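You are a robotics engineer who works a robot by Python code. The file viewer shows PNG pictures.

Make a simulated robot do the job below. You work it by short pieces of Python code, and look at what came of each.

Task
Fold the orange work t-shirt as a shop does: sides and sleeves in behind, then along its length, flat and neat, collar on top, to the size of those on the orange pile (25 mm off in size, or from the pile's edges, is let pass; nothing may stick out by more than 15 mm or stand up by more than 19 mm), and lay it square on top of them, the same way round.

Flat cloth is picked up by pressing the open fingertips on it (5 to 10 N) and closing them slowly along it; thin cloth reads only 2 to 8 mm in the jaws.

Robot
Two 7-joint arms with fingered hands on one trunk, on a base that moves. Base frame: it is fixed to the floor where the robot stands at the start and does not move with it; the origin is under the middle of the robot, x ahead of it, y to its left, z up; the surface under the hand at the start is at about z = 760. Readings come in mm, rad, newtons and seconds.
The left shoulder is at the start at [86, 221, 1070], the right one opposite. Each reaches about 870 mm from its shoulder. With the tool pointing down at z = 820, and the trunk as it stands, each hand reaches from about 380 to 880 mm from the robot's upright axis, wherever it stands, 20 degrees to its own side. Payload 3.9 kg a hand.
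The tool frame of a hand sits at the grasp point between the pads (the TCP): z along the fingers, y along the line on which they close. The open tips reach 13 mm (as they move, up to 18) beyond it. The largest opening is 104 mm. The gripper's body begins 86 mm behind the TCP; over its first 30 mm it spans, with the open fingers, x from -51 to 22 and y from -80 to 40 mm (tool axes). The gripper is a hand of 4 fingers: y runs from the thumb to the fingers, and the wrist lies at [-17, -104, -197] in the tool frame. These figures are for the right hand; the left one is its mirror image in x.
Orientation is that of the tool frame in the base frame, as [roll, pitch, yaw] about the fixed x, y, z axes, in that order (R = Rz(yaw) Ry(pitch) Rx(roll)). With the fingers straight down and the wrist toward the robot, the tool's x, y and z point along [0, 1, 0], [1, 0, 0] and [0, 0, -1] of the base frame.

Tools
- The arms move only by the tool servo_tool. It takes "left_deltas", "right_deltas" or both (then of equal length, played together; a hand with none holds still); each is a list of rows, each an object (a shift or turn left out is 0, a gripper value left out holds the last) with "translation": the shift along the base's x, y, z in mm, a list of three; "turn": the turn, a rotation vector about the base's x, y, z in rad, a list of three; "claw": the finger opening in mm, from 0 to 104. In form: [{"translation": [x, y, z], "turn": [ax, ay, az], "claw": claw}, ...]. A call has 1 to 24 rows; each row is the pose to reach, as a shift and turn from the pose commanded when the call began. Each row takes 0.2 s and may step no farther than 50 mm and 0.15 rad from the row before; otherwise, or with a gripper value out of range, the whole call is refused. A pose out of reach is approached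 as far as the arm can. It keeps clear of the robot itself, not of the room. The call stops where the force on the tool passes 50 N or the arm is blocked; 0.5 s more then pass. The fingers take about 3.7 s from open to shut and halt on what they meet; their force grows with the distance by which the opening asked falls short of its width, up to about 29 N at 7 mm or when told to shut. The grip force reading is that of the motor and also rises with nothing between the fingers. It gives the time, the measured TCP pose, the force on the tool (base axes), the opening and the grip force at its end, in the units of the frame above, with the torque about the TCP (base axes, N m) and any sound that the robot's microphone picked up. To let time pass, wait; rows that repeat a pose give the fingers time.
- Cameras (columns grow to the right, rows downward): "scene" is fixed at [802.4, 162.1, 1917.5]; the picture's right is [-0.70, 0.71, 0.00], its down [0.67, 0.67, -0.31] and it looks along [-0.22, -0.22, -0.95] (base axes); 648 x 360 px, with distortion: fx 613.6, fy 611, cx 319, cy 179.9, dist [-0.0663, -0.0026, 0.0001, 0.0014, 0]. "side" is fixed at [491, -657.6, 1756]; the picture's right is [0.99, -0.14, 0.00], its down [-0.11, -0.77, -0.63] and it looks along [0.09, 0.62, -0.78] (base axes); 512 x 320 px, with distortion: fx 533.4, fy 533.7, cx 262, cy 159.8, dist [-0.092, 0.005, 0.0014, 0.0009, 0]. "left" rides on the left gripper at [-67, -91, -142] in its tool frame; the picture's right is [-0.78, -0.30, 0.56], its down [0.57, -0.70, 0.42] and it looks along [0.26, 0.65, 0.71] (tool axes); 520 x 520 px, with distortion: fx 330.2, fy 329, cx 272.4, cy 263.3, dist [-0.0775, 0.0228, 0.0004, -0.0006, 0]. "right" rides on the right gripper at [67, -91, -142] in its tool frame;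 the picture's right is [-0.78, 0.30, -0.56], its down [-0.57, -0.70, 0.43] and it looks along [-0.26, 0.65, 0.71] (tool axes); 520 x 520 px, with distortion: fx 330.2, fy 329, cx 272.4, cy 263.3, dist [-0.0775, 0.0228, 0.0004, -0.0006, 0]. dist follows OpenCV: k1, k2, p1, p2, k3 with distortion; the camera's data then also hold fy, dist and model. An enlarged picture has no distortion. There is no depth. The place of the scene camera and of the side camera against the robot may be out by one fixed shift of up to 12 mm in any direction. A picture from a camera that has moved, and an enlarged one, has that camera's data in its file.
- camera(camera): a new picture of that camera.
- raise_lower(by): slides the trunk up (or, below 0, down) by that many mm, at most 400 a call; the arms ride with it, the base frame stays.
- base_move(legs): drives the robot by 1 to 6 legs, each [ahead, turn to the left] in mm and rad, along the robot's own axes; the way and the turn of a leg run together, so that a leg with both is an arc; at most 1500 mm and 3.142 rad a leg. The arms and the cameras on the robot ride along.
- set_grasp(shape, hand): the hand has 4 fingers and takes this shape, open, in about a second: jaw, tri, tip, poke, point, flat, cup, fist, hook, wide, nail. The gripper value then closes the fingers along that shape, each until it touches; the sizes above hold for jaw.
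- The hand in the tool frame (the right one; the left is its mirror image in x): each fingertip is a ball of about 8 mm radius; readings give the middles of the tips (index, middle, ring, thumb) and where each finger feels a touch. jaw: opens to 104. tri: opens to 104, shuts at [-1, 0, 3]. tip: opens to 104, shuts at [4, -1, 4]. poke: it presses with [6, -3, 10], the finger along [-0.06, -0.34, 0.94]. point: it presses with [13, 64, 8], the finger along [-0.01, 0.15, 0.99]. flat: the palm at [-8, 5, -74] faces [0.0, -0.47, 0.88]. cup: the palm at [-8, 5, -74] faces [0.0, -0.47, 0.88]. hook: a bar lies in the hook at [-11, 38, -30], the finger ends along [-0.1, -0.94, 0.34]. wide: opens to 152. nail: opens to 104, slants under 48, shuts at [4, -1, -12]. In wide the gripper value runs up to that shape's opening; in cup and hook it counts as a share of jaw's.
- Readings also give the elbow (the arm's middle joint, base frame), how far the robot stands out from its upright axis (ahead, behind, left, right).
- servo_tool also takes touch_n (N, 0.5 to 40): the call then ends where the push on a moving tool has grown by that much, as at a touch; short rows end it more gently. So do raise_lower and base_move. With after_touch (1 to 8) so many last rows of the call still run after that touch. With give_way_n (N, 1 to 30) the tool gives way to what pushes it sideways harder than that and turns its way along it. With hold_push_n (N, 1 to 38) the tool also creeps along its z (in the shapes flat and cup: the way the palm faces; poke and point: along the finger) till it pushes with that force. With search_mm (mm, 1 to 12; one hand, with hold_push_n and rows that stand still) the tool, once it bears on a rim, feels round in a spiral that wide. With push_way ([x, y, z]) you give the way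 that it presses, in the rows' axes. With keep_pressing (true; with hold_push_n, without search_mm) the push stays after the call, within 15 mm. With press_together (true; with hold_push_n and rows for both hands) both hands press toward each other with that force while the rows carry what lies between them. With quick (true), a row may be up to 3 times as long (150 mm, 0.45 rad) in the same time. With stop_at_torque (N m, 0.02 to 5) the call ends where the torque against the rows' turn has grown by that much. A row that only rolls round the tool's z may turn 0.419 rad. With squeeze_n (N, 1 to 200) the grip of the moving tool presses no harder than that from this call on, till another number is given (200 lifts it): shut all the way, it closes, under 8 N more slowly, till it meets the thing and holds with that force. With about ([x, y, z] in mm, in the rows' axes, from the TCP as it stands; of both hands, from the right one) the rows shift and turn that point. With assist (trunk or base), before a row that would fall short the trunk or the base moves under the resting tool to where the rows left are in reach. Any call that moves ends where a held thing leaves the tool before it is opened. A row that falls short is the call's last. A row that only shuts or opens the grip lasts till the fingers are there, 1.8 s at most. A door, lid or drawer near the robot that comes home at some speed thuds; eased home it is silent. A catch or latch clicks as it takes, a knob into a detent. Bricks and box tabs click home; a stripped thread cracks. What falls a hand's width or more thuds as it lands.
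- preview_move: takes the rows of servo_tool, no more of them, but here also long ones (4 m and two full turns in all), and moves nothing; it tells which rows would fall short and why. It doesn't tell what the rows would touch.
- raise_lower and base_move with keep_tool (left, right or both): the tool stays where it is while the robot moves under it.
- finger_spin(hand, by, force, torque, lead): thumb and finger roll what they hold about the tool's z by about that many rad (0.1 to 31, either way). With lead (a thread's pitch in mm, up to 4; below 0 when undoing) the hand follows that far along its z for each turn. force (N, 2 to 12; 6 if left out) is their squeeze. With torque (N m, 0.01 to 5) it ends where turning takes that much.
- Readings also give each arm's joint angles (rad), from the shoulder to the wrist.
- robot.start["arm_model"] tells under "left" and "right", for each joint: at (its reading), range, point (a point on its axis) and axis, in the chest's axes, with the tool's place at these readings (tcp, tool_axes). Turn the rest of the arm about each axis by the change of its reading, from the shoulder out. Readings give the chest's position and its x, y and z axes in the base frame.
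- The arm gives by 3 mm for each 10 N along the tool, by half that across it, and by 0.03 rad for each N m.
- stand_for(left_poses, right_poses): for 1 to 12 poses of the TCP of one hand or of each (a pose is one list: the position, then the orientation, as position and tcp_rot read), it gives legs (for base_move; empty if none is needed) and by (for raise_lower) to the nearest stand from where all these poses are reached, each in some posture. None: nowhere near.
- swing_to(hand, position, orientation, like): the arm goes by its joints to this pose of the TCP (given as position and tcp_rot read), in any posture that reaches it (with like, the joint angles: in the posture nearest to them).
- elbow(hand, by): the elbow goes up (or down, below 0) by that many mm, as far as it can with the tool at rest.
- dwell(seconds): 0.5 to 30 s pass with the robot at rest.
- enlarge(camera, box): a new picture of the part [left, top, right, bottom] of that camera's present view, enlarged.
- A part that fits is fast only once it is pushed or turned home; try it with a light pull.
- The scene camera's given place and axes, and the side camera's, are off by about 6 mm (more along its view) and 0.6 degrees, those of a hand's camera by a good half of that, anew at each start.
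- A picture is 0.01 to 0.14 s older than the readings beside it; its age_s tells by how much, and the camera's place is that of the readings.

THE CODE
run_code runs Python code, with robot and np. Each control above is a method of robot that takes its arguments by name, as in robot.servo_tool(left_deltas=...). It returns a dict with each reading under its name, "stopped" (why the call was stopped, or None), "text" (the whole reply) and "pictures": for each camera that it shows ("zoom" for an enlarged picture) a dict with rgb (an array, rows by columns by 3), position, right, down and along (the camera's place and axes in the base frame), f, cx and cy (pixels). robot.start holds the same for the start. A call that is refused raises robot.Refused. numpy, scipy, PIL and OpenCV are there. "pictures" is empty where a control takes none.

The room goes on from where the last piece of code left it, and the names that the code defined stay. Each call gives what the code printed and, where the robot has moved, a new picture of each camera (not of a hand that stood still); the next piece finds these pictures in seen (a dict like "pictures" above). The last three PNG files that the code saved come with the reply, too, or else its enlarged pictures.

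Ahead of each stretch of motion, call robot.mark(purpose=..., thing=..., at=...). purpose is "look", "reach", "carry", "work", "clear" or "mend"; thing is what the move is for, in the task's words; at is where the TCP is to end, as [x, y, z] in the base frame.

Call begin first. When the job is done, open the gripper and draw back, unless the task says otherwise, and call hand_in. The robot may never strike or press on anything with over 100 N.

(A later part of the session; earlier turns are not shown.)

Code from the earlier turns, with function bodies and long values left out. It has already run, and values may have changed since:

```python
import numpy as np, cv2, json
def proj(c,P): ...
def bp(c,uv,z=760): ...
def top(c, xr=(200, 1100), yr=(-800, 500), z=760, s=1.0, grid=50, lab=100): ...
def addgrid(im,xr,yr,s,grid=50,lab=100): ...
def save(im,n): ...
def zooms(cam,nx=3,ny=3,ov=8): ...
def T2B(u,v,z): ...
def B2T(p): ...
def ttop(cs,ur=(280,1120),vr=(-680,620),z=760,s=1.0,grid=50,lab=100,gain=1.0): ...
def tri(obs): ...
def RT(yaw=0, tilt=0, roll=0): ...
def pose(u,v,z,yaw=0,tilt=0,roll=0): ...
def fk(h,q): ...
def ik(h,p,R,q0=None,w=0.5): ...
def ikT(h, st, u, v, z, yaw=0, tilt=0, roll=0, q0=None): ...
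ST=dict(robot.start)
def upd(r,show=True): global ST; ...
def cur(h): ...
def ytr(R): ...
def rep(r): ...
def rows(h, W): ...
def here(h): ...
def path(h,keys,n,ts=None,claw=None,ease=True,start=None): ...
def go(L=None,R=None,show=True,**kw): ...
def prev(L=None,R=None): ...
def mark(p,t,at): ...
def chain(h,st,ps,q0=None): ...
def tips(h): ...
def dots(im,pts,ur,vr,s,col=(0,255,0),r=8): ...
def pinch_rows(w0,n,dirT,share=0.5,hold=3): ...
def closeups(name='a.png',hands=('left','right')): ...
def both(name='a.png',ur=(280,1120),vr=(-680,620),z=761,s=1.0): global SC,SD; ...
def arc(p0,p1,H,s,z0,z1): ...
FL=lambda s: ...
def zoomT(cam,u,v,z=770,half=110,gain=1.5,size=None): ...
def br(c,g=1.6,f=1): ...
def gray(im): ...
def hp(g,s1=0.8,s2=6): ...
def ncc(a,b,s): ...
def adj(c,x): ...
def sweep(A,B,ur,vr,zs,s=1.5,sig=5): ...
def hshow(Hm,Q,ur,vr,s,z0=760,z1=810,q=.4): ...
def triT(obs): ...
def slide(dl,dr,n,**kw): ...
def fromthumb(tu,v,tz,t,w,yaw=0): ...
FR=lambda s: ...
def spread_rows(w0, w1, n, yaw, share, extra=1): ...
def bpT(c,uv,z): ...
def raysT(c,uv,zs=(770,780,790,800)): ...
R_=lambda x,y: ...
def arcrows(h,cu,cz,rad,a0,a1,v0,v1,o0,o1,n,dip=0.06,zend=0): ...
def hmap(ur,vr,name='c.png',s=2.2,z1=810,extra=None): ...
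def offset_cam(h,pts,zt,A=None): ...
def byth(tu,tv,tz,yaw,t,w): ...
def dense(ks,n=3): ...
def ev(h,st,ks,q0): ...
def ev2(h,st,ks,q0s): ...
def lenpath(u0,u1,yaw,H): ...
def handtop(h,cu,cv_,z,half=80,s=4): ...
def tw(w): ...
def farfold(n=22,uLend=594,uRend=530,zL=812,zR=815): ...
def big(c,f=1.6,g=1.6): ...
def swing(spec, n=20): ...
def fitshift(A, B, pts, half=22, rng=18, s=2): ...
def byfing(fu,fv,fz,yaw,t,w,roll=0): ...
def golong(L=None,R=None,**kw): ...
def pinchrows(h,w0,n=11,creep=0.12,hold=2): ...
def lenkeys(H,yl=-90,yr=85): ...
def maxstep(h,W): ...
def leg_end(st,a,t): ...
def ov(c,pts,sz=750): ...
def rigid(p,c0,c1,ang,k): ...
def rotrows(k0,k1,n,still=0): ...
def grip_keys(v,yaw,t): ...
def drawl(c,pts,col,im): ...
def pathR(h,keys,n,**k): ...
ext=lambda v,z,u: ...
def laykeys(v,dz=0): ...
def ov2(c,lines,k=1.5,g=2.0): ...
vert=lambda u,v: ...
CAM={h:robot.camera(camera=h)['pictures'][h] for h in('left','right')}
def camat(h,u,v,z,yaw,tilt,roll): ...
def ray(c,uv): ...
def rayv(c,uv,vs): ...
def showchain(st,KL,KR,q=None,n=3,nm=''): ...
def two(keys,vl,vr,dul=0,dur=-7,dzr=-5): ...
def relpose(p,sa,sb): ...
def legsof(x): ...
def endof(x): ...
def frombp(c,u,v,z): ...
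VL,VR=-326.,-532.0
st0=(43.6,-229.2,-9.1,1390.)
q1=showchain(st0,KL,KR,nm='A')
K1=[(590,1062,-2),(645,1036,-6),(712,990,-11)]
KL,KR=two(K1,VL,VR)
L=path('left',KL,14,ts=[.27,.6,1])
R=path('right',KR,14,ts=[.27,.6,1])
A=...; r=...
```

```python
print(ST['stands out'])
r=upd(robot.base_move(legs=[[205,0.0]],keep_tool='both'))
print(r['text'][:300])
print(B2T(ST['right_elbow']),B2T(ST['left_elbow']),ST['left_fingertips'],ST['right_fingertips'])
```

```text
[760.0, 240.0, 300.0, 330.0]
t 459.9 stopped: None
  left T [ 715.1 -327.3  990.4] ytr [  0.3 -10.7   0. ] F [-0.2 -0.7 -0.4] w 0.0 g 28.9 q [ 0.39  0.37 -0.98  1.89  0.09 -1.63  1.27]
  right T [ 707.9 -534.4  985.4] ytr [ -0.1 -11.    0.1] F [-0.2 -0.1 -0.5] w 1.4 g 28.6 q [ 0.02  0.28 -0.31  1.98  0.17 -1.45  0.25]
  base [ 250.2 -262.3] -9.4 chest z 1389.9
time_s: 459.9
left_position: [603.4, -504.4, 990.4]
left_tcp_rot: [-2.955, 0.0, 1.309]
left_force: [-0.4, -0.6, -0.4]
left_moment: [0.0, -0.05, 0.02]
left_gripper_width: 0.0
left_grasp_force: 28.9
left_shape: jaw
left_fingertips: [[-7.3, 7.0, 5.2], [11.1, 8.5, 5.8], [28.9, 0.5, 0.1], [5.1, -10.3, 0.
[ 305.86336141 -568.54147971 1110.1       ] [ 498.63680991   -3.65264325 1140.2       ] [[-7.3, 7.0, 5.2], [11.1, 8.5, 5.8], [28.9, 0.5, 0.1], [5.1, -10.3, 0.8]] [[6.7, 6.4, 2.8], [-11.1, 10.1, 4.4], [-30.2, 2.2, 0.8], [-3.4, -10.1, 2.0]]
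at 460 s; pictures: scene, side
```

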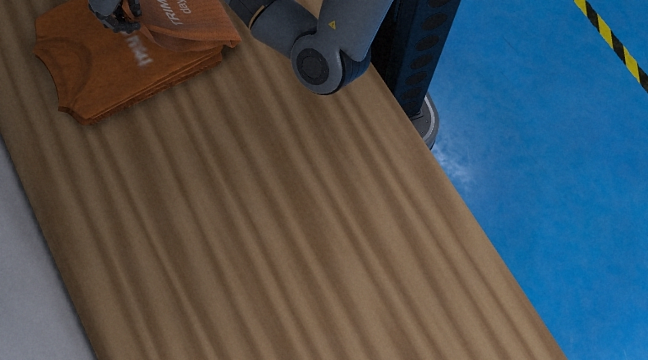

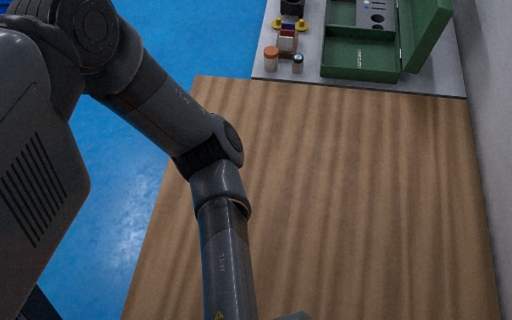

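```python
print(robot.start['chest position'],ST['chest position'],B2T(ST['chest position']))
stb=(250.2,-262.3,-9.4,1390.)
KL0,KR0=[tuple(here('left'))],[tuple(here('right'))]
for cz in (1310,1290,1270):
    q={h:np.array(ST[h+'_joint angles']) for h in('left','right')}
    for f in np.linspace(0,1,4)[1:]:
        s=stb[:3]+(1390+(cz-1390)*f,)
        for h,K in(('left',KL0),('right',KR0)):
            o=chain(h,s,[K[-1]],q[h]);q[h]=o[-1][2]
    K2=[(715,990,-11),(785,915,-20),(825,855,-30),(856,822,-36),(925,830,-18),(925,900,-15)]
    a2,b2=two(K2,VL,VR)
    print(cz);showchain(stb[:3]+(cz,),a2,b2,q=q,nm='C')
```

```text
[0.2, -0.0, 1063.0] [172.1, -318.9, 1389.9] [ 250.14944735 -262.18480885 1389.9       ]
1310
C left err 0.0 [0.17, 0.39, 0.54, 0.43, 0.46, 0.61] q [ 0.88  0.21 -0.82  1.    0.47 -1.27  0.96] elbow [ 602.  -92. 1144.] min v -309
C right err 3.2 [0.32, 0.43, 0.54, 0.33, 0.28, 0.17] q [ 1.01 -0.23  0.75  0.69 -0.51 -1.12 -0.19] elbow [ 543. -446. 1167.] min v -573
1290
C left err 0.0 [0.11, 0.34, 0.48, 0.48, 0.51, 0.62] q [ 0.88  0.22 -0.78  1.05  0.45 -1.32  0.95] elbow [ 603.  -90. 1125.] min v -309
C right err 0.0 [0.26, 0.38, 0.49, 0.36, 0.46, 0.64] q [ 0.81  0.24 -0.41  0.95  0.44 -1.24  0.25] elbow [ 518. -555. 1117.] min v -575
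1270
C left err 0.0 [0.06, 0.28, 0.43, 0.51, 0.54, 0.63] q [ 0.88  0.23 -0.75  1.09  0.45 -1.38  0.94] elbow [ 604.  -88. 1107.] min v -309
C right err 0.0 [0.2, 0.33, 0.43, 0.54, 0.56, 0.62] q [ 0.81  0.22 -0.35  0.99  0.4  -1.3   0.23] elbow [ 519. -551. 1096.] min v -575
at 460 s; pictures: none, as the robot has not moved
```

```python
r=upd(robot.raise_lower(by=-110,keep_tool='both'))
K2=[(770,925,-19),(808,872,-27),(832,843,-32)]
KL,KR=two(K2,VL,VR)
L=path('left',KL,16,ts=[.42,.77,1]);R=path('right',KR,16,ts=[.42,.77,1])
print(maxstep('left',L),maxstep('right',R))
r=prev(L,R)
def pileshot(nm='a.png',z=800):
    A=[robot.enlarge(camera='scene',box=b)['pictures']['zoom'] for b in ([150,0,280,72],[150,40,280,112],[20,0,160,78],[20,60,160,138],[100,0,230,72],[100,50,230,122])]
    save(ttop(A,(480,980),(-620,-260),z,2.0,grid=20,gain=1.6),nm)
    zz=robot.enlarge(camera='scene',box=[20,0,270,140])['pictures']['zoom']
    save(np.clip(zz['rgb']*1.6,0,255).astype(np.uint8),'b.png')
    return A
if 'every row is in reach' in r['text']:
    r=go(L,R)
    print(B2T(ST['right_elbow']),ST['left_fingertips'],ST['right_fingertips'])
    A=pileshot(z=790)
```

```text
t 462.2 stopped: None
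  left T [ 715.3 -327.6  991.2] ytr [  0.2 -10.8  -0. ] F [ 0.  -0.4 -0.4] w 0.0 g 29.3 q [ 0.5   0.32 -0.86  2.06  0.18 -1.92  1.22]
  right T [ 708.4 -534.4  986.5] ytr [ -0.3 -10.9   0.3] F [-0.3  0.1 -1. ] w 1.4 g 29.4 q [ 0.16  0.28 -0.24  2.16  0.24 -1.77  0.28]
  base [ 250.2 -262.3] -9.4 chest z 1282.5
(np.float64(15.36019604239536), 0.031964649632628434) (np.float64(15.36913229958654), 0.03196557455701732)
every row is in reach
left fingertips at the last pose, as now bent (base frame): [[718.0, -542.0, 834.0], [724.0, -525.0, 832.0], [724.0, -506.0, 842.0], [708.0, -528.0, 846.0]]
right fingertips at the last pose, as now bent (base frame): [[660.0, -725.0, 830.0], [658.0, -743.0, 827.0], [648.0, -760.0, 834.0], [645.0, -731.0, 840.0]]
t 466.0 stopped: None
  left T [ 832.  -325.9  842.3] ytr [  0.1 -32.2  -0. ] F [ 0.2 -1.6 -1.2] w 0.0 g 29.1 q [ 0.75  0.17 -0.73  1.12  0.56 -1.52  0.91]
  right T [ 825.1 -532.4  836.7] ytr [ -0.  -31.8  -0.1] F [-0.2  0.  -0.2] w 1.4 g 29.2 q [ 0.67  0.22 -0.38  1.05  0.43 -1.51  0.23]
  base [ 250.2 -262.3] -9.4 chest z 1280.9
   left joints allow a turn about the tool's z of [1.222, -0.698]
   right joints allow a turn about the tool's z of [0.524, -0.698]
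[ 490.69204945 -554.05679547 1076.9       ] [[-7.3, 7.0, 5.2], [10.3, 8.1, 6.2], [28.9, 0.5, 0.1], [4.2, -11.5, 2.6]] [[6.7, 6.4, 2.8], [-11.1, 10.1, 4.4], [-30.2, 2.2, 0.8], [-3.4, -10.1, 2.0]]
at 467 s; pictures: scene, right, left, side, a.png, b.png
```

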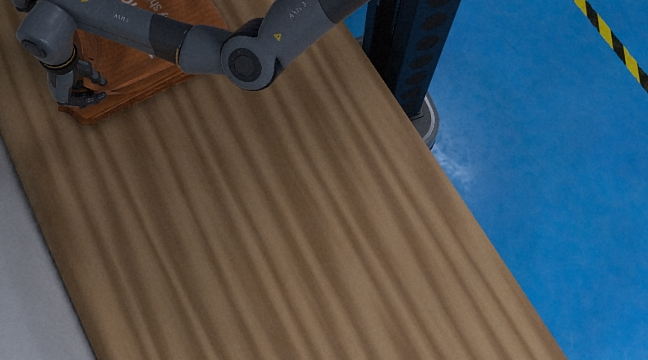

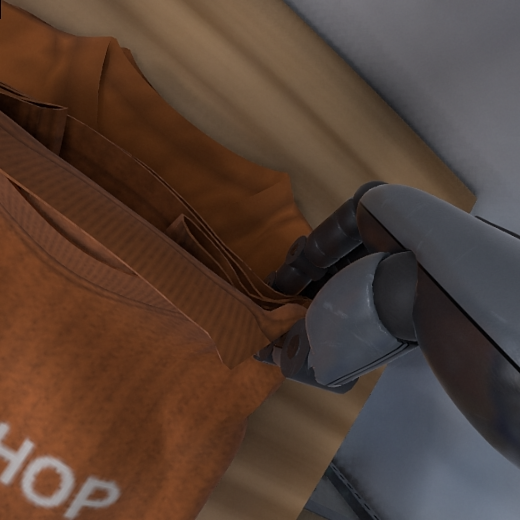

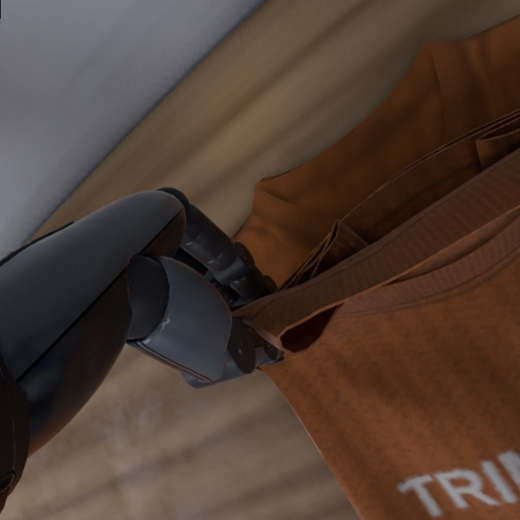

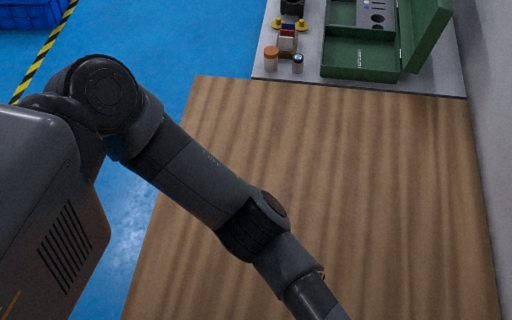

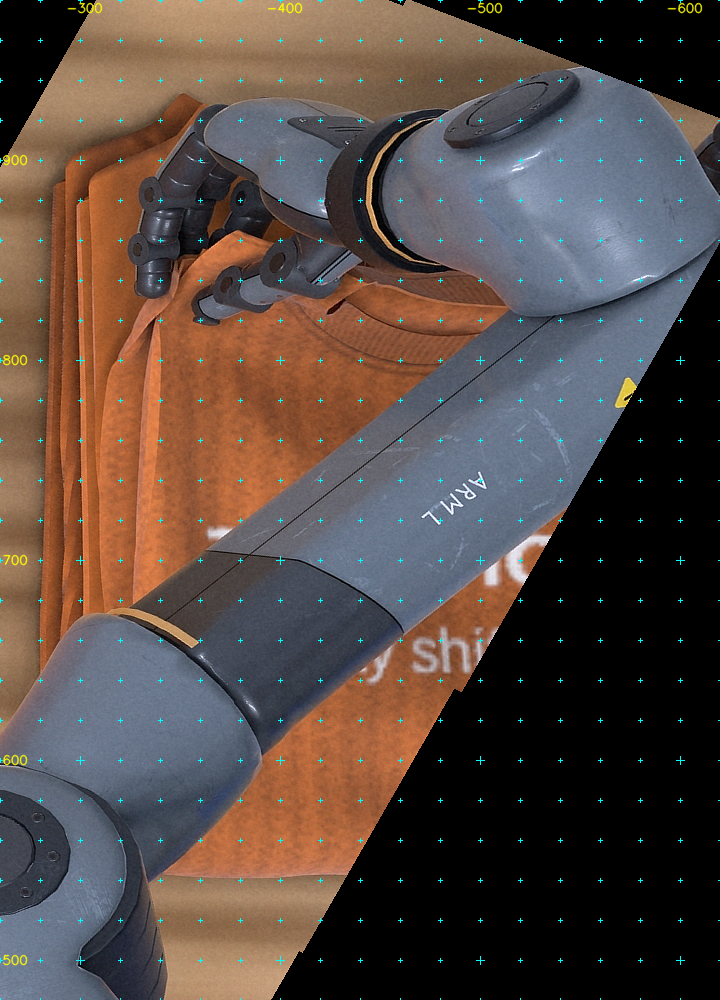

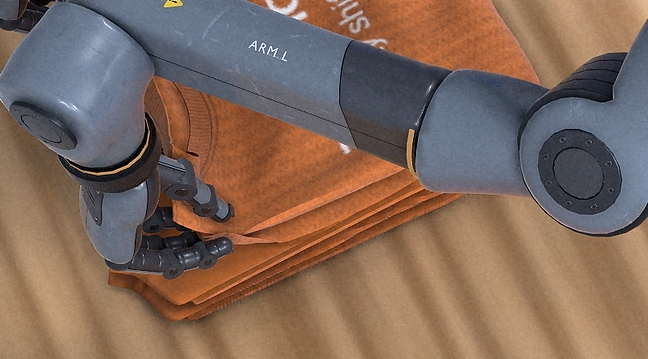

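```python
cl=robot.camera(camera='left')['pictures']['left'];cr=robot.camera(camera='right')['pictures']['right']
print('left tip',triT([(cl,(258,182)),(cr,(110,38))]))
print('right tip',triT([(cl,(425,45)),(cr,(288,175))]))
ZL=zooms('left',2,2);ZR=zooms('right',2,2)
a=ttop(ZL,(700,980),(-620,-250),800,2.0,grid=20,gain=1.8);b=ttop(ZR,(700,980),(-620,-250),795,2.0,grid=20,gain=1.8)
save(np.vstack([a,b]),'a.png')
print(tips('left'),tips('right'))
```

```text
left tip (array([ 923.4, -354.3,  779.1]), [array([3.8, 5. ]), array([ 4. , -6.2])])
right tip (array([ 930.6, -502.4,  769.9]), [array([2., 4.]), array([ 2.6, -2.9])])
[[ 835.1519291  -333.20824978  834.17093383]
 [ 835.52863548 -315.60776951  832.73873739]
 [ 832.32135345 -297.01172921  841.94909174]
 [ 820.863733   -321.72594473  846.22349053]] [[ 829.1059575  -525.74324912  830.94275969]
 [ 831.41308358 -543.54599781  827.65196822]
 [ 826.59748856 -562.63991944  834.89159538]
 [ 815.50274988 -535.83712725  840.32179839]]
at 470 s; pictures: a.png
```

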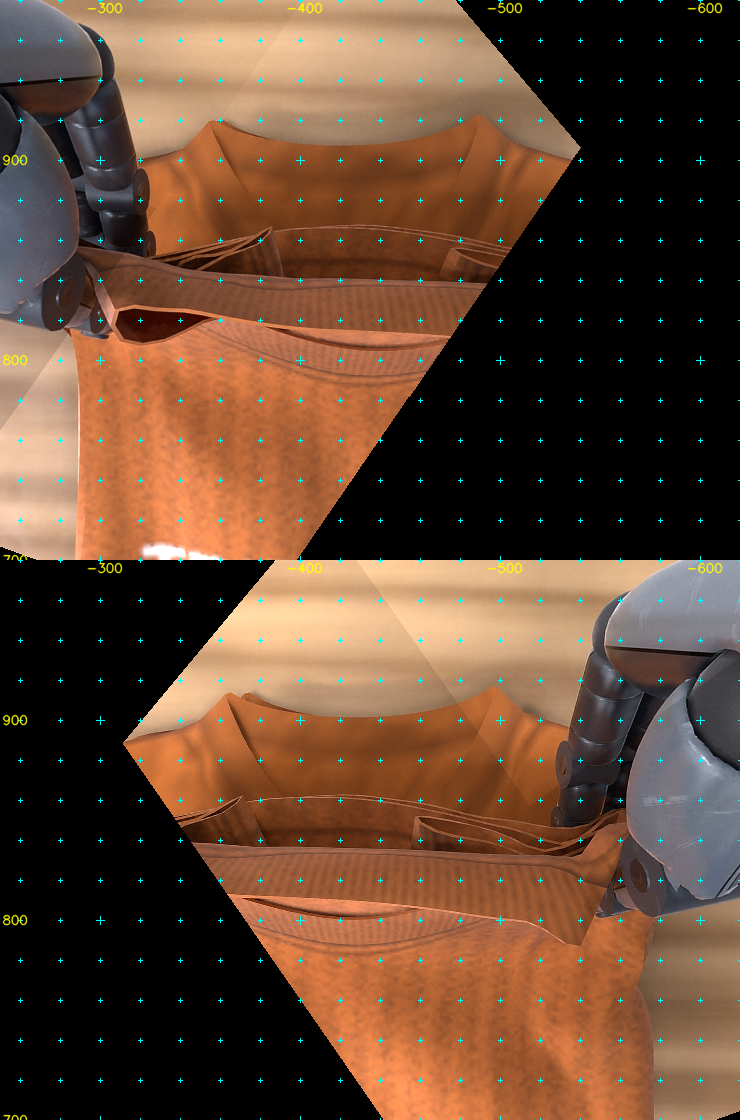

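```python
zl=robot.enlarge(camera='left',box=[200,90,520,410])['pictures']['zoom'];zr=robot.enlarge(camera='right',box=[0,90,320,410])['pictures']['zoom']
save(np.clip(np.hstack([zl['rgb'],zr['rgb']])*1.9,0,255).astype(np.uint8),'a.png')
zs=robot.enlarge(camera='scene',box=[40,30,160,120])['pictures']['zoom']
save(cv2.resize(np.clip(zs['rgb']*1.7,0,255).astype(np.uint8),None,fx=1.7,fy=1.7,interpolation=cv2.INTER_CUBIC),'b.png')
print(zl['rgb'].shape,zs['rgb'].shape,B2T(zl['position']),B2T(zr['position']))
```

```text
(520, 520, 3) (359, 648, 3) [ 830.6977263  -392.82395232 1010.9       ] [ 821.74634242 -464.31998527 1004.7       ]
at 471 s; pictures: a.png, b.png
```

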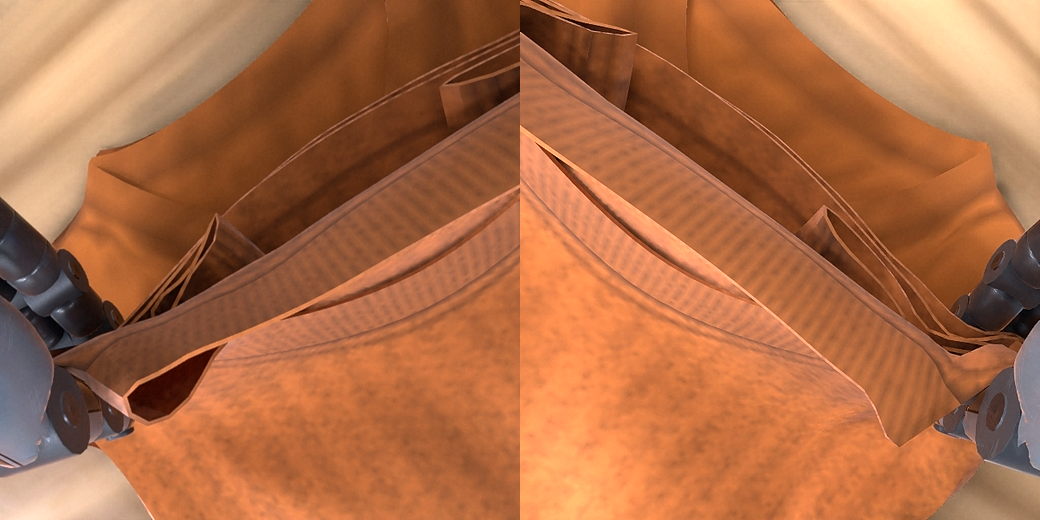

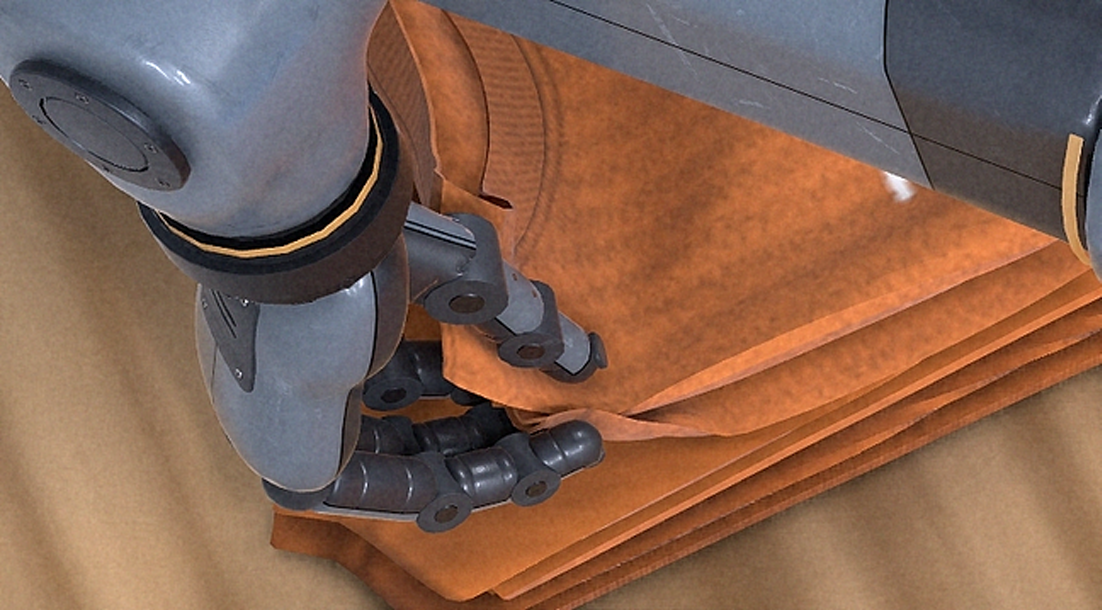

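```python
stb=(250.2,-262.3,-9.4,1281.)
for tl in (-40,-45,-50):
    e=(860,823,tl)
    f=tips('left')
    Rm=RT(0,tl,0);fp=B2T(T2B(860,VL,823)+Rm@np.array([0,8.3,4.0]))
    ks=[(832,843,-32),(850,830,(tl-32)/2),e]
    for du,dz,t,w in [(0,0,tl,36),(20,0,tl+4,44),(45,1,tl+14,50),(70,6,tl+24,55),(75,50,-15,60)]:
        b=byfing(fp[0]+du,fp[1],fp[2]+dz,0,t,w);ks.append((b[0],b[2],t))
    print(tl,np.round(fp,1),np.round(ks,0).tolist())
    a2,b2=two(ks,VL,VR)
    for cz in (1281,1240):
        showchain(stb[:3]+(cz,),a2,b2,nm=str(cz))
```

```text
-40 [ 863.8 -326.   814.6] [[832.0, 843.0, -32.0], [850.0, 830.0, -36.0], [860.0, 823.0, -40.0], [846.0, 835.0, -40.0], [862.0, 836.0, -36.0], [881.0, 834.0, -26.0], [900.0, 834.0, -16.0], [903.0, 878.0, -15.0]]
1281 left err 0.0 [0.49, 0.51, 0.39, 0.5, 0.5, 0.56, 0.59, 0.64] q [ 0.8   0.24 -0.8   1.15  0.41 -1.35  0.99] elbow [ 591.  -78. 1099.] min v -309
1281 right err 9.0 [0.5, 0.56, 0.33, 0.64, 0.67, 0.91, 1.03, 1.08] q [ 1.16  0.72 -1.49  1.23  1.18 -0.85  0.75] elbow [ 533. -652. 1216.] min v -652
1240 left err 0.0 [0.38, 0.44, 0.49, 0.41, 0.46, 0.55, 0.62, 0.55] q [ 0.82  0.25 -0.73  1.24  0.41 -1.46  0.96] elbow [ 595.  -75. 1063.] min v -309
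1240 right err 0.0 [0.39, 0.45, 0.39, 0.43, 0.49, 0.59, 0.64, 0.63] q [ 0.72  0.26 -0.36  1.17  0.4  -1.38  0.27] elbow [ 499. -566. 1049.] min v -566
-45 [ 863.  -326.   814.3] [[832.0, 843.0, -32.0], [850.0, 830.0, -38.0], [860.0, 823.0, -45.0], [847.0, 836.0, -45.0], [863.0, 837.0, -41.0], [882.0, 836.0, -31.0], [901.0, 837.0, -21.0], [902.0, 878.0, -15.0]]
1281 left err 13.2 [0.49, 0.49, 0.33, 0.48, 0.54, 0.72, 0.8, 0.93] q [ 1.25  0.53 -1.58  1.27  1.03 -1.03  1.39] elbow [ 654.  -45. 1217.] min v -309
1281 right err 53.6 [0.5, 0.46, 0.33, 0.33, 0.33, 0.05, 0.05, 0.05] q [ 1.33  0.08 -2.52  0.08  2.79 -0.95 -0.01] elbow [ 572. -488. 1186.] min v -557
1240 left err 0.1 [0.38, 0.43, 0.33, 0.46, 0.51, 0.59, 0.67, 0.61] q [ 0.91  0.38 -0.94  1.28  0.6  -1.39  1.1 ] elbow [ 615.  -51. 1090.] min v -309
1240 right err 12.8 [0.39, 0.45, 0.33, 0.51, 0.55, 0.88, 1.04, 1.07] q [ 1.17  0.78 -1.41  1.32  1.18 -0.94  0.75] elbow [ 528. -665. 1189.] min v -665
-50 [ 862.3 -326.   814.1] [[832.0, 843.0, -32.0], [850.0, 830.0, -41.0], [860.0, 823.0, -50.0], [848.0, 837.0, -50.0], [864.0, 839.0, -46.0], [883.0, 838.0, -36.0], [902.0, 839.0, -26.0], [901.0, 878.0, -15.0]]
1281 left err 30.1 [0.49, 0.45, 0.33, 0.33, 0.33, 0.56, 0.73, 0.93] q [ 1.27  0.53 -1.62  1.28  1.05 -1.01  1.4 ] elbow [ 656.  -46. 1224.] min v -309
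1281 right err 54.3 [0.5, 0.33, 0.33, 0.33, 0.33, 0.33, 0.05, 0.05] q [ 1.32  0.08 -2.52  0.08  2.79 -0.95 -0.01] elbow [ 572. -488. 1185.] min v -557
1240 left err 15.8 [0.38, 0.43, 0.33, 0.33, 0.33, 0.72, 0.82, 0.88] q [ 1.26  0.58 -1.5   1.36  1.03 -1.13  1.37] elbow [ 656.  -32. 1189.] min v -309
1240 right err 66.1 [0.39, 0.47, 0.33, 0.33, 0.33, 0.09, 0.05, 0.05] q [ 1.39  0.1  -2.52  0.08  2.81 -1.05 -0.02] elbow [ 579. -488. 1164.] min v -559
at 471 s; pictures: none, as the robot has not moved
```

```python
sd=robot.camera(camera='side')['pictures']['side']
c2=dict(sd);c2['position']=np.array(sd['position'])-np.array([0,0,109.])
print(triT([(sd,(109,232)),(c2,(89,187))]))
for z in (900,950,1000,1050,1100): print(z,bpT(sd,(109,232),z),bpT(sd,(60,318),z))
stb=(250.2,-262.3,-9.4,1281.)
for tl in (-40,-43):
    e=(860,823,tl)
    Rm=RT(0,tl,0);fp=B2T(T2B(860,VL,823)+Rm@np.array([0,8.3,4.0]))
    ks=[(832,843,-32),(850,830,(tl-32)/2),e]
    for du,dz,t,w in [(0,0,tl,36),(20,0,tl+4,44),(45,1,tl+14,50),(70,6,tl+24,55),(75,50,-15,60)]:
        b=byfing(fp[0]+du,fp[1],fp[2]+dz,0,t,w);ks.append((b[0],b[2],t))
    a2,b2=two(ks,VL,VR)
    for cz in (1220,1190):
        showchain(stb[:3]+(cz,),a2,b2,nm=str((tl,cz)))
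```

```text
(array([ 380.3, -142.8, 1108. ]), [array([-0.3,  0.2]), array([ 0.3, -0.1])])
900 [295.1 -26.3 900. ] [ 262.2 -202.5  900. ]
950 [315.7 -54.2 950. ] [ 284.7 -220.1  950. ]
1000 [ 336.3  -82.2 1000. ] [ 307.2 -237.8 1000. ]
1050 [ 356.8 -110.1 1050. ] [ 329.7 -255.5 1050. ]
1100 [ 377.4 -138.1 1100. ] [ 352.2 -273.1 1100. ]
(-40, 1220) left err 0.0 [0.33, 0.39, 0.42, 0.35, 0.4, 0.49, 0.6, 0.51] q [ 0.83  0.25 -0.72  1.27  0.42 -1.5   0.96] elbow [ 598.  -74. 1047.] min v -309
(-40, 1220) right err 0.0 [0.34, 0.4, 0.47, 0.36, 0.42, 0.53, 0.64, 0.58] q [ 0.73  0.25 -0.33  1.21  0.39 -1.43  0.26] elbow [ 502. -565. 1032.] min v -565
(-40, 1190) left err 0.0 [0.26, 0.31, 0.34, 0.27, 0.33, 0.42, 0.53, 0.44] q [ 0.86  0.27 -0.69  1.32  0.44 -1.57  0.96] elbow [ 604.  -73. 1025.] min v -309
(-40, 1190) right err 0.0 [0.26, 0.31, 0.37, 0.28, 0.34, 0.45, 0.59, 0.5] q [ 0.76  0.26 -0.31  1.26  0.39 -1.5   0.26] elbow [ 507. -567. 1008.] min v -567
(-43, 1220) left err 0.0 [0.33, 0.38, 0.43, 0.35, 0.39, 0.48, 0.58, 0.51] q [ 0.83  0.26 -0.72  1.28  0.42 -1.5   0.96] elbow [ 598.  -74. 1047.] min v -309
(-43, 1220) right err 0.2 [0.34, 0.39, 0.32, 0.48, 0.54, 0.67, 0.8, 0.77] q [ 0.89  0.62 -0.86  1.31  0.85 -1.24  0.56] elbow [ 507. -646. 1093.] min v -646
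(-43, 1190) left err 0.0 [0.26, 0.3, 0.34, 0.27, 0.32, 0.4, 0.5, 0.44] q [ 0.86  0.27 -0.69  1.32  0.44 -1.57  0.96] elbow [ 604.  -73. 1024.] min v -309
(-43, 1190) right err 0.0 [0.26, 0.31, 0.4, 0.28, 0.34, 0.43, 0.56, 0.5] q [ 0.76  0.27 -0.31  1.26  0.4  -1.5   0.27] elbow [ 506. -568. 1008.] min v -568
at 471 s; pictures: none, as the robot has not moved
```

```python
r=upd(robot.raise_lower(by=-75,keep_tool='both'),False)
K3=[(846,831,-37),(859,824,-41)]
KL,KR=two(K3,VL,VR)
L=path('left',KL,10,ts=[.55,1]);R=path('right',KR,10,ts=[.55,1])
r=prev(L,R)
if 'every row is in reach' in r['text']:
    r=go(L,R)
    print(B2T(ST['right_elbow']),ST['left_fingertips'],ST['right_fingertips'],ST.get('left_touch'),ST.get('right_touch'))
    A=pileshot(z=790)
```

```text
every row is in reach
left fingertips at the last pose, as now bent (base frame): [[743.0, -549.0, 815.0], [748.0, -531.0, 814.0], [750.0, -514.0, 824.0], [734.0, -535.0, 828.0]]
right fingertips at the last pose, as now bent (base frame): [[686.0, -732.0, 812.0], [683.0, -750.0, 809.0], [674.0, -767.0, 816.0], [672.0, -738.0, 823.0]]
t 475.7 stopped: None
  left T [ 859.1 -326.2  824. ] ytr [ -0.2 -40.9  -0.2] F [ 0.2 -1.9 -0.7] w 0.0 g 28.7 q [ 1.01  0.19 -0.77  0.88  0.88 -1.6   0.84]
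  right T [ 851.5 -531.7  818.6] ytr [ -0.1 -40.8  -0.5] F [-0.3  0.  -0.4] w 1.4 g 28.9 q [ 0.99  0.18 -0.38  0.67  0.55 -1.61  0.17]
  base [ 250.2 -262.3] -9.4 chest z 1204.4
   left joints allow a turn about the tool's z of [0.873, -0.349]
   right joints allow a turn about the tool's z of [0.349, -0.349]
[ 552.76960077 -530.85382966 1072.1       ] [[-7.3, 7.0, 5.2], [10.3, 8.1, 6.2], [28.9, 0.5, 0.1], [4.2, -11.5, 2.6]] [[6.7, 6.4, 2.8], [-11.1, 10.1, 4.4], [-30.2, 2.2, 0.8], [-3.4, -10.1, 2.0]] [[-12.1, 10.5, 12.9], None, None, None] [None, None, None, [2.9, -35.2, 13.2]]
at 476 s; pictures: scene, right, left, side, a.png, b.png
```

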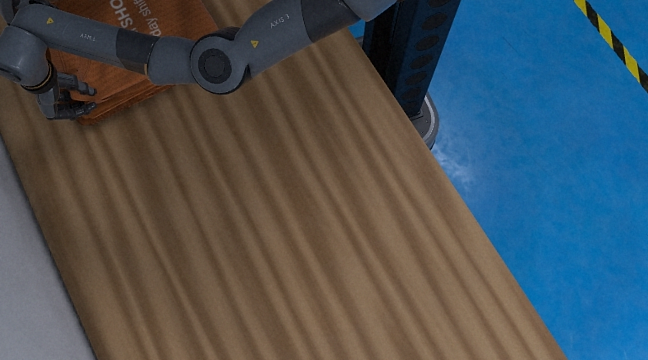

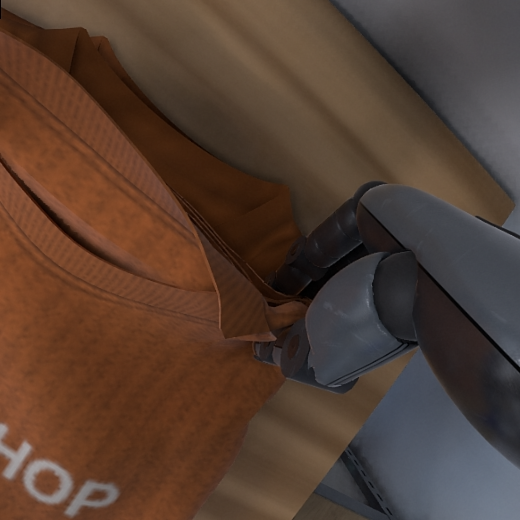

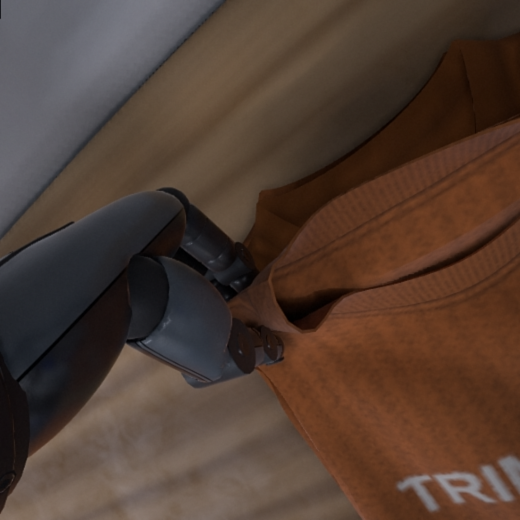

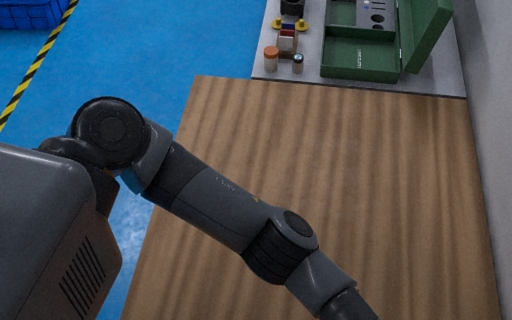

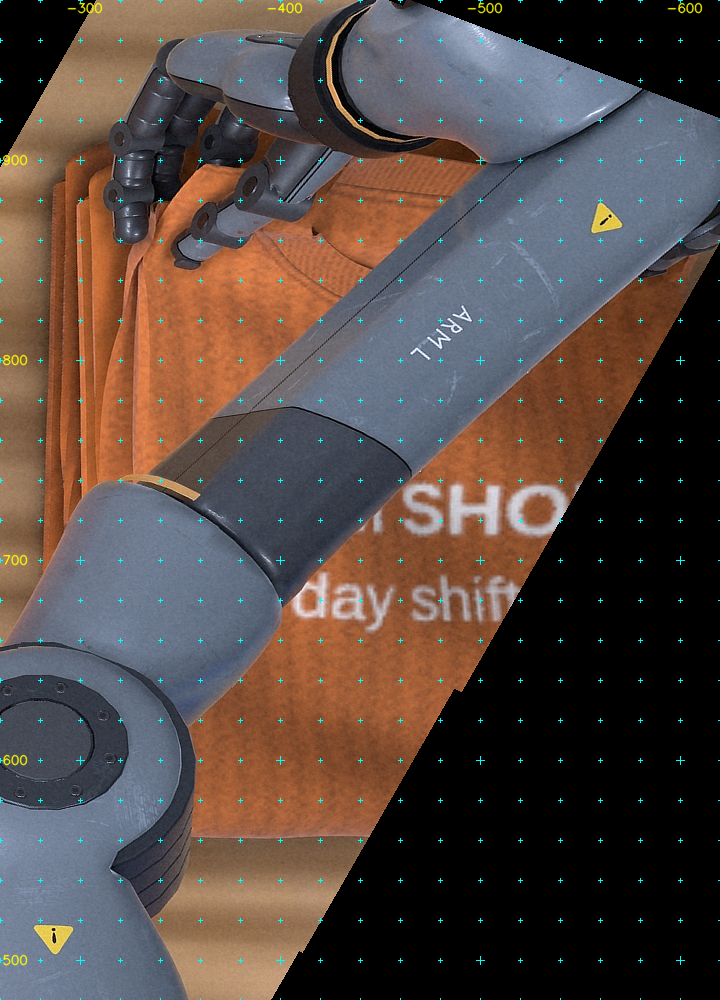

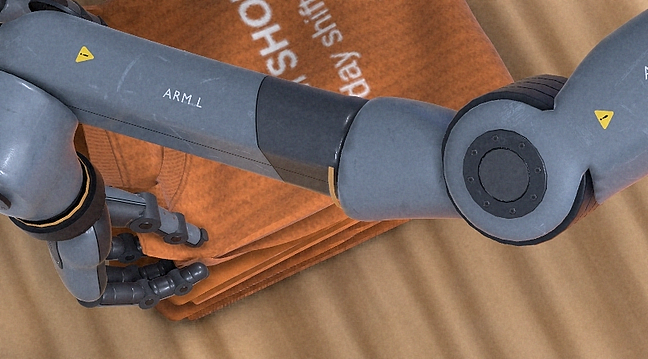

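```python
def relrows(u0,v,z0):
    W=[(u0+2,v,z0-.5,0,-40,0,0),(u0+4,v,z0-1,0,-39,0,0)]
    fp=B2T(T2B(u0+4,v,z0-1)+RT(0,-39,0)@np.array([0,8.3,4.0]))
    for w in (6,11,17,22,28,33): W.append(byfing(fp[0],v,fp[2],0,-39,w))
    for du,dz,t,w in [(2,0,-38.7,38),(6,0,-38,42),(12,0,-37,46),(19,0,-35.5,49),(26,0,-34,52),(33,0,-32.5,55),(40,.5,-31,57),(47,1,-29,59),(54,2,-27,60),(60,4,-25,60),(65,9,-23,60),(68,18,-21,60),(69,30,-19,60),(69,42,-17.5,60),(68,50,-16.5,60)]:
        W.append(byfing(fp[0]+du,v,fp[2]+dz,0,t,w))
    return W
L=relrows(859,VL,824);R=relrows(852,VR,819)
print(len(L),maxstep('left',L),maxstep('right',R))
for w in L[::3]:
    print(np.round(w,1),'thumb',np.round(B2T(T2B(*w[:3])+RT(*w[3:6])@np.array([0,-(w[6]/2+9),3.])),0))
r=prev(L,R)
if 'every row is in reach' in r['text']:
    mark('clear','let go of the folded orange t-shirt on the pile',L[-1])
    r=go(L,R)
    print(B2T(ST['right_elbow']))
    A=pileshot(z=800)
```

```text
23 (np.float64(11.08827606418586), 0.03490658503988665) (np.float64(11.08827606418586), 0.03490658503988665)
[ 861.  -326.   823.5    0.   -40.     0.     0. ] thumb [ 852. -326.  827.]
[ 858.7 -326.   826.5    0.   -39.     0.    11. ] thumb [ 846. -326.  833.]
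[ 852.1 -326.   831.8    0.   -39.     0.    28. ] thumb [ 832. -326.  844.]
[ 852.3 -326.   835.9    0.   -38.     0.    42. ] thumb [ 827. -326.  852.]
[ 866.7 -326.   837.2    0.   -34.     0.    52. ] thumb [ 836. -326.  854.]
[ 882.8 -326.   837.5    0.   -29.     0.    59. ] thumb [ 848. -326.  854.]
[ 898.2 -326.   842.3    0.   -23.     0.    60. ] thumb [ 861. -326.  855.]
[ 900.6 -326.   872.     0.   -17.5    0.    60. ] thumb [ 863. -326.  881.]
every row is in reach
left fingertips at the last pose, as now bent (base frame): [[785.0, -560.0, 872.0], [790.0, -543.0, 871.0], [789.0, -524.0, 879.0], [771.0, -545.0, 879.0]]
right fingertips at the last pose, as now bent (base frame): [[727.0, -744.0, 869.0], [726.0, -762.0, 867.0], [714.0, -778.0, 872.0], [710.0, -749.0, 875.0]]
t 481.5 stopped: None
  left T [ 899.1 -325.6  879.3] ytr [  0.3 -16.5   0.1] F [ 0.1 -0.5 -0.2] w 58.7 g 0.2 q [ 0.9   0.33 -0.8   1.32  0.56 -1.52  1.03]
  right T [ 892.9 -532.4  874.9] ytr [ -0.5 -16.6  -0. ] F [-0.1 -0.7 -0.4] w 58.0 g 0.1 q [ 0.75  0.26 -0.31  1.23  0.39 -1.5   0.26]
  base [ 250.2 -262.3] -9.4 chest z 1204.4
   left joints allow a turn about the tool's z of [1.571, -0.698]
   right joints allow a turn about the tool's z of [0.524, -1.047]
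[ 506.75899441 -564.27948003 1020.        ]
at 481 s; pictures: scene, right, left, side, a.png, b.png
```

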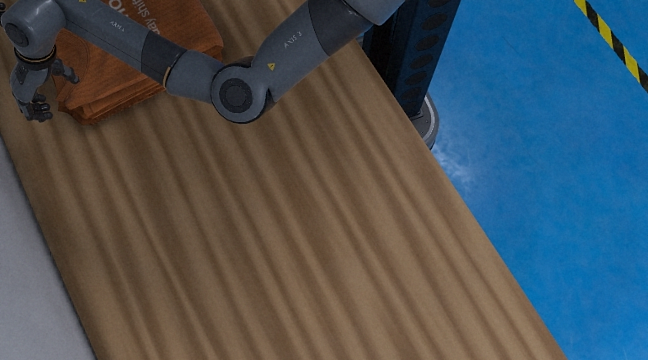

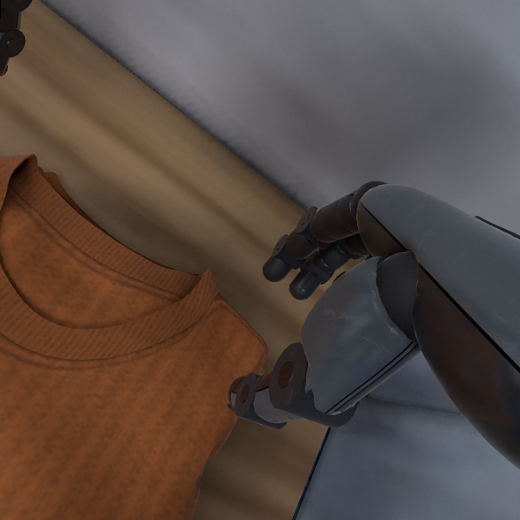

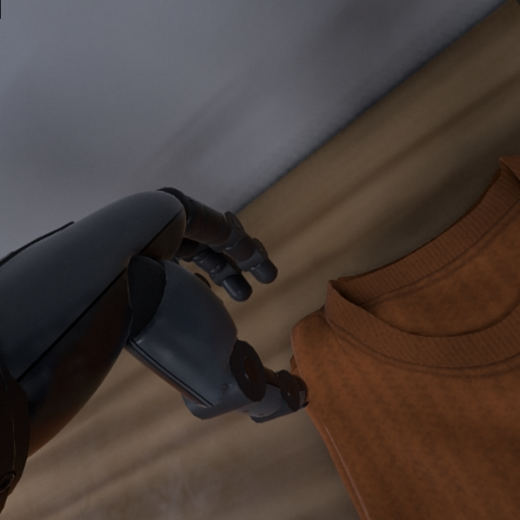

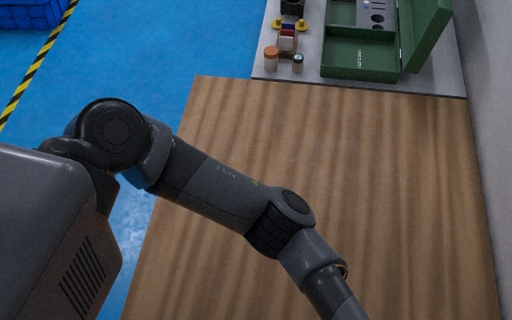

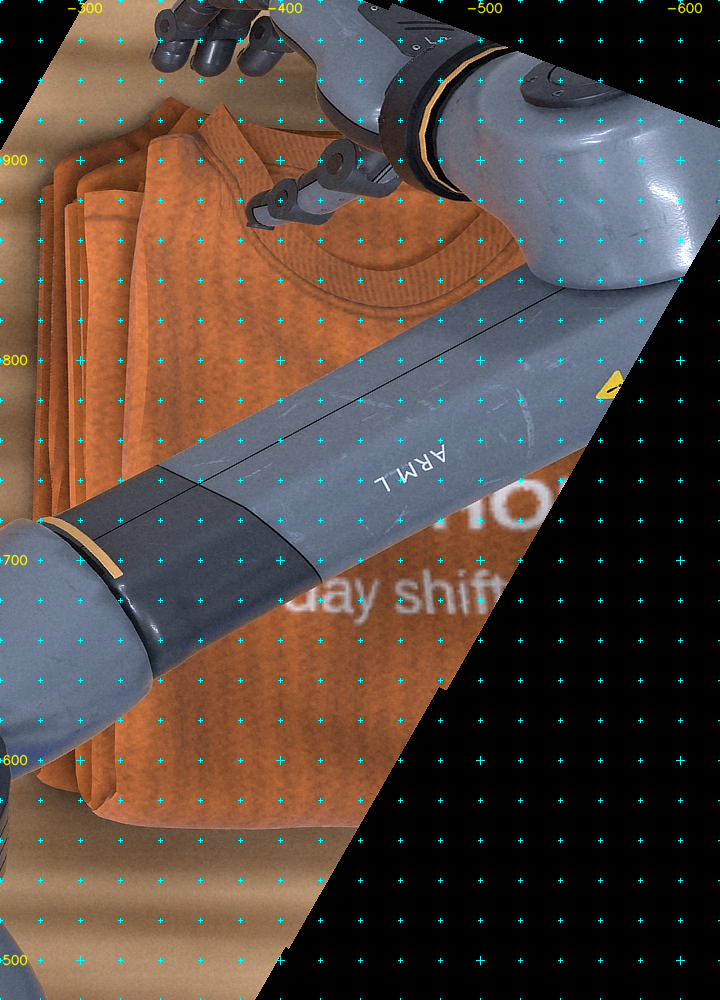

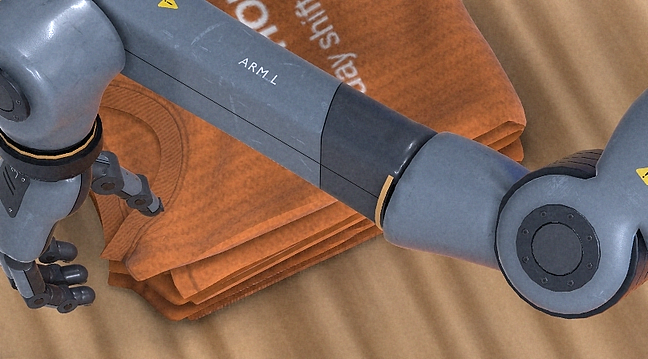

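```python
ZL1=zooms('left',3,3);ZR1=zooms('right',3,3);ZS1=A
a=ttop(ZL1,(700,980),(-640,-250),815,2.4,grid=20,gain=1.9);b=ttop(ZR1,(700,980),(-640,-250),808,2.4,grid=20,gain=1.9)
save(np.vstack([a,b]),'a.png')
print(B2T(ZL1[0]['position']),B2T(ZR1[0]['position']))
```

```text
[ 852.80874379 -393.3065554  1041.5       ] [ 846.19868502 -464.26574877 1036.3       ]
at 481 s; pictures: a.png
```

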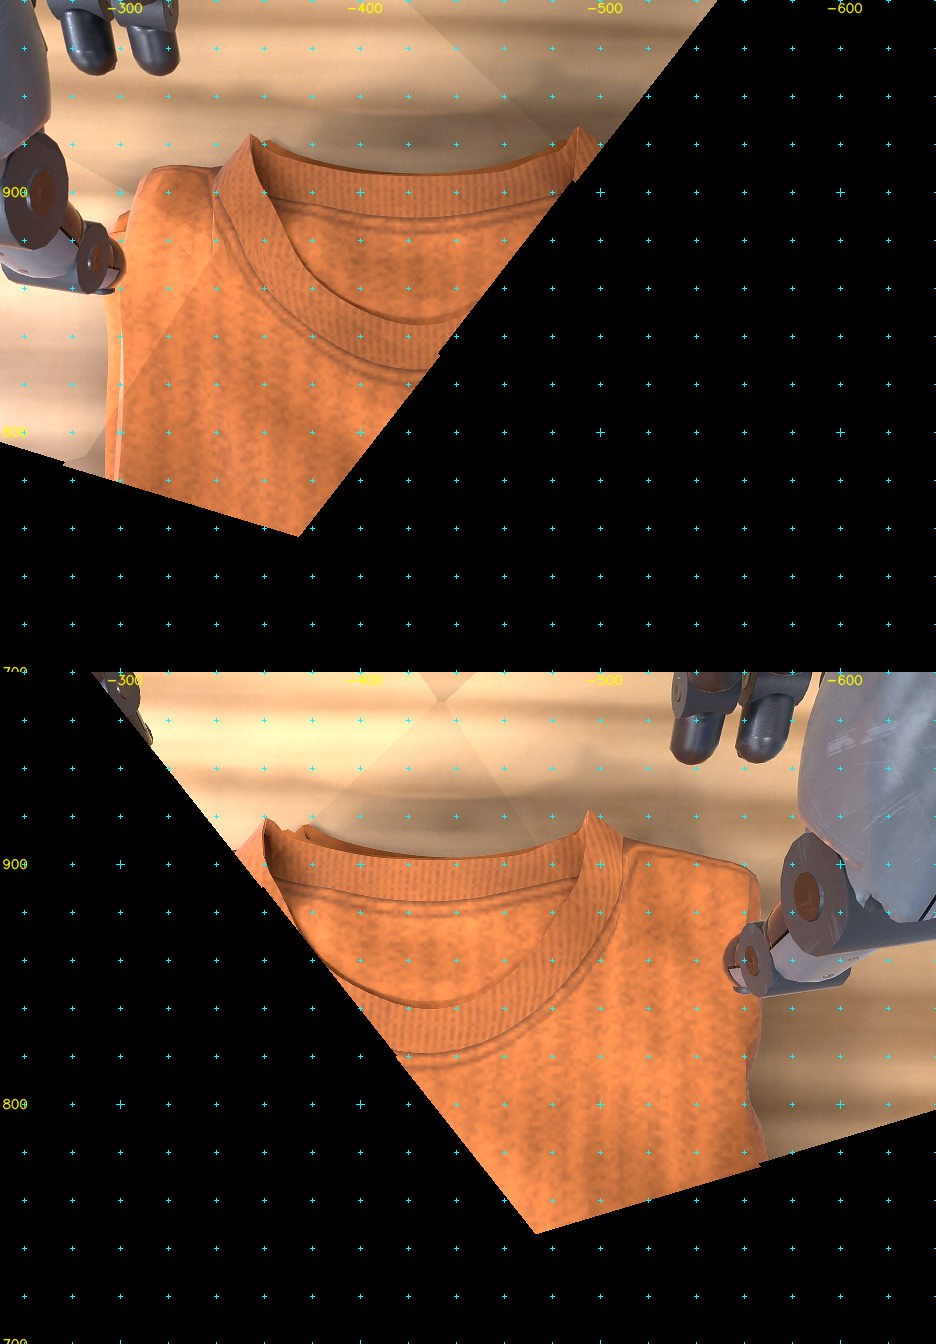

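```python
KL=[(870,-315,925,-2,-13,0),(740,-220,965,-20,-6,0),(600,-90,965,-35,-2,0)]
KR=[(862,-530,920,0,-13,0),(740,-510,965,4,-6,0),(615,-500,965,8,-3,0)]
ts=[.2,.58,1]
L=path('left',KL,18,ts=ts,claw=60);R=path('right',KR,18,ts=ts,claw=60)
print(maxstep('left',L),maxstep('right',R))
r=prev(L,R)
stb=(250.2,-262.3,-9.4,1204.)
showchain(stb,[tuple(here('left'))]+KL,[tuple(here('right'))]+KR)
for name in ('left','right'):
    CAM[name]=robot.camera(camera=name)['pictures'][name]
for h,K in(('left',KL),('right',KR)):
    c=camat(h,*K[-1])
    print(h,np.round(B2T(c['position'])),[np.round(proj(c,T2B(u,v,815))).tolist() for u in(565,920) for v in(-295,-580)])
```

```text
(np.float64(35.44977438067932), 0.0733012385828522) (np.float64(26.735562269122703), 0.02881478710949487)
left hand would fall short: row 14, 15, 16, 17, 18 (row 14: the arm would meet the robot's body; short by 28.0 mm and 0.035 rad; the last pose is in reach with the trunk moved by 50.0 mm; with assist the robot looks for a place from which the rows are in reach)
right hand would fall short: row 17, 18 (row 17: the arm would meet the robot's body; short by 4.0 mm and 0.0 rad; another posture of the arm reaches the last pose; with assist the robot looks for a place from which the rows are in reach)
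left fingertips at the last pose, as now bent (base frame): [[571.0, -281.0, 959.0], [588.0, -268.0, 959.0], [605.0, -254.0, 963.0], [531.0, -216.0, 963.0]]
right fingertips at the last pose, as now bent (base frame): [[499.0, -639.0, 958.0], [497.0, -660.0, 959.0], [495.0, -682.0, 961.0], [424.0, -640.0, 964.0]]
 left err 112.6 [0.48, 0.36, 0.14, 0.05] q [-0.11 -0.35 -0.15  2.46 -0.3  -1.96 -0.58] elbow [ 342. -156.  932.] min v -309
 right err 16.1 [0.51, 0.38, 0.2, 0.05] q [-0.02 -0.35 -0.23  2.46 -0.28 -1.94 -0.35] elbow [ 324. -393.  934.] min v -584
left [ 491.  -96. 1111.] [[488.0, 182.0], [575.0, -36.0], [241.0, 160.0], [316.0, 30.0]]
right [ 522. -445. 1111.] [[-79.0, 245.0], [220.0, 472.0], [202.0, 93.0], [343.0, 232.0]]
at 481 s; pictures: scene, side
```

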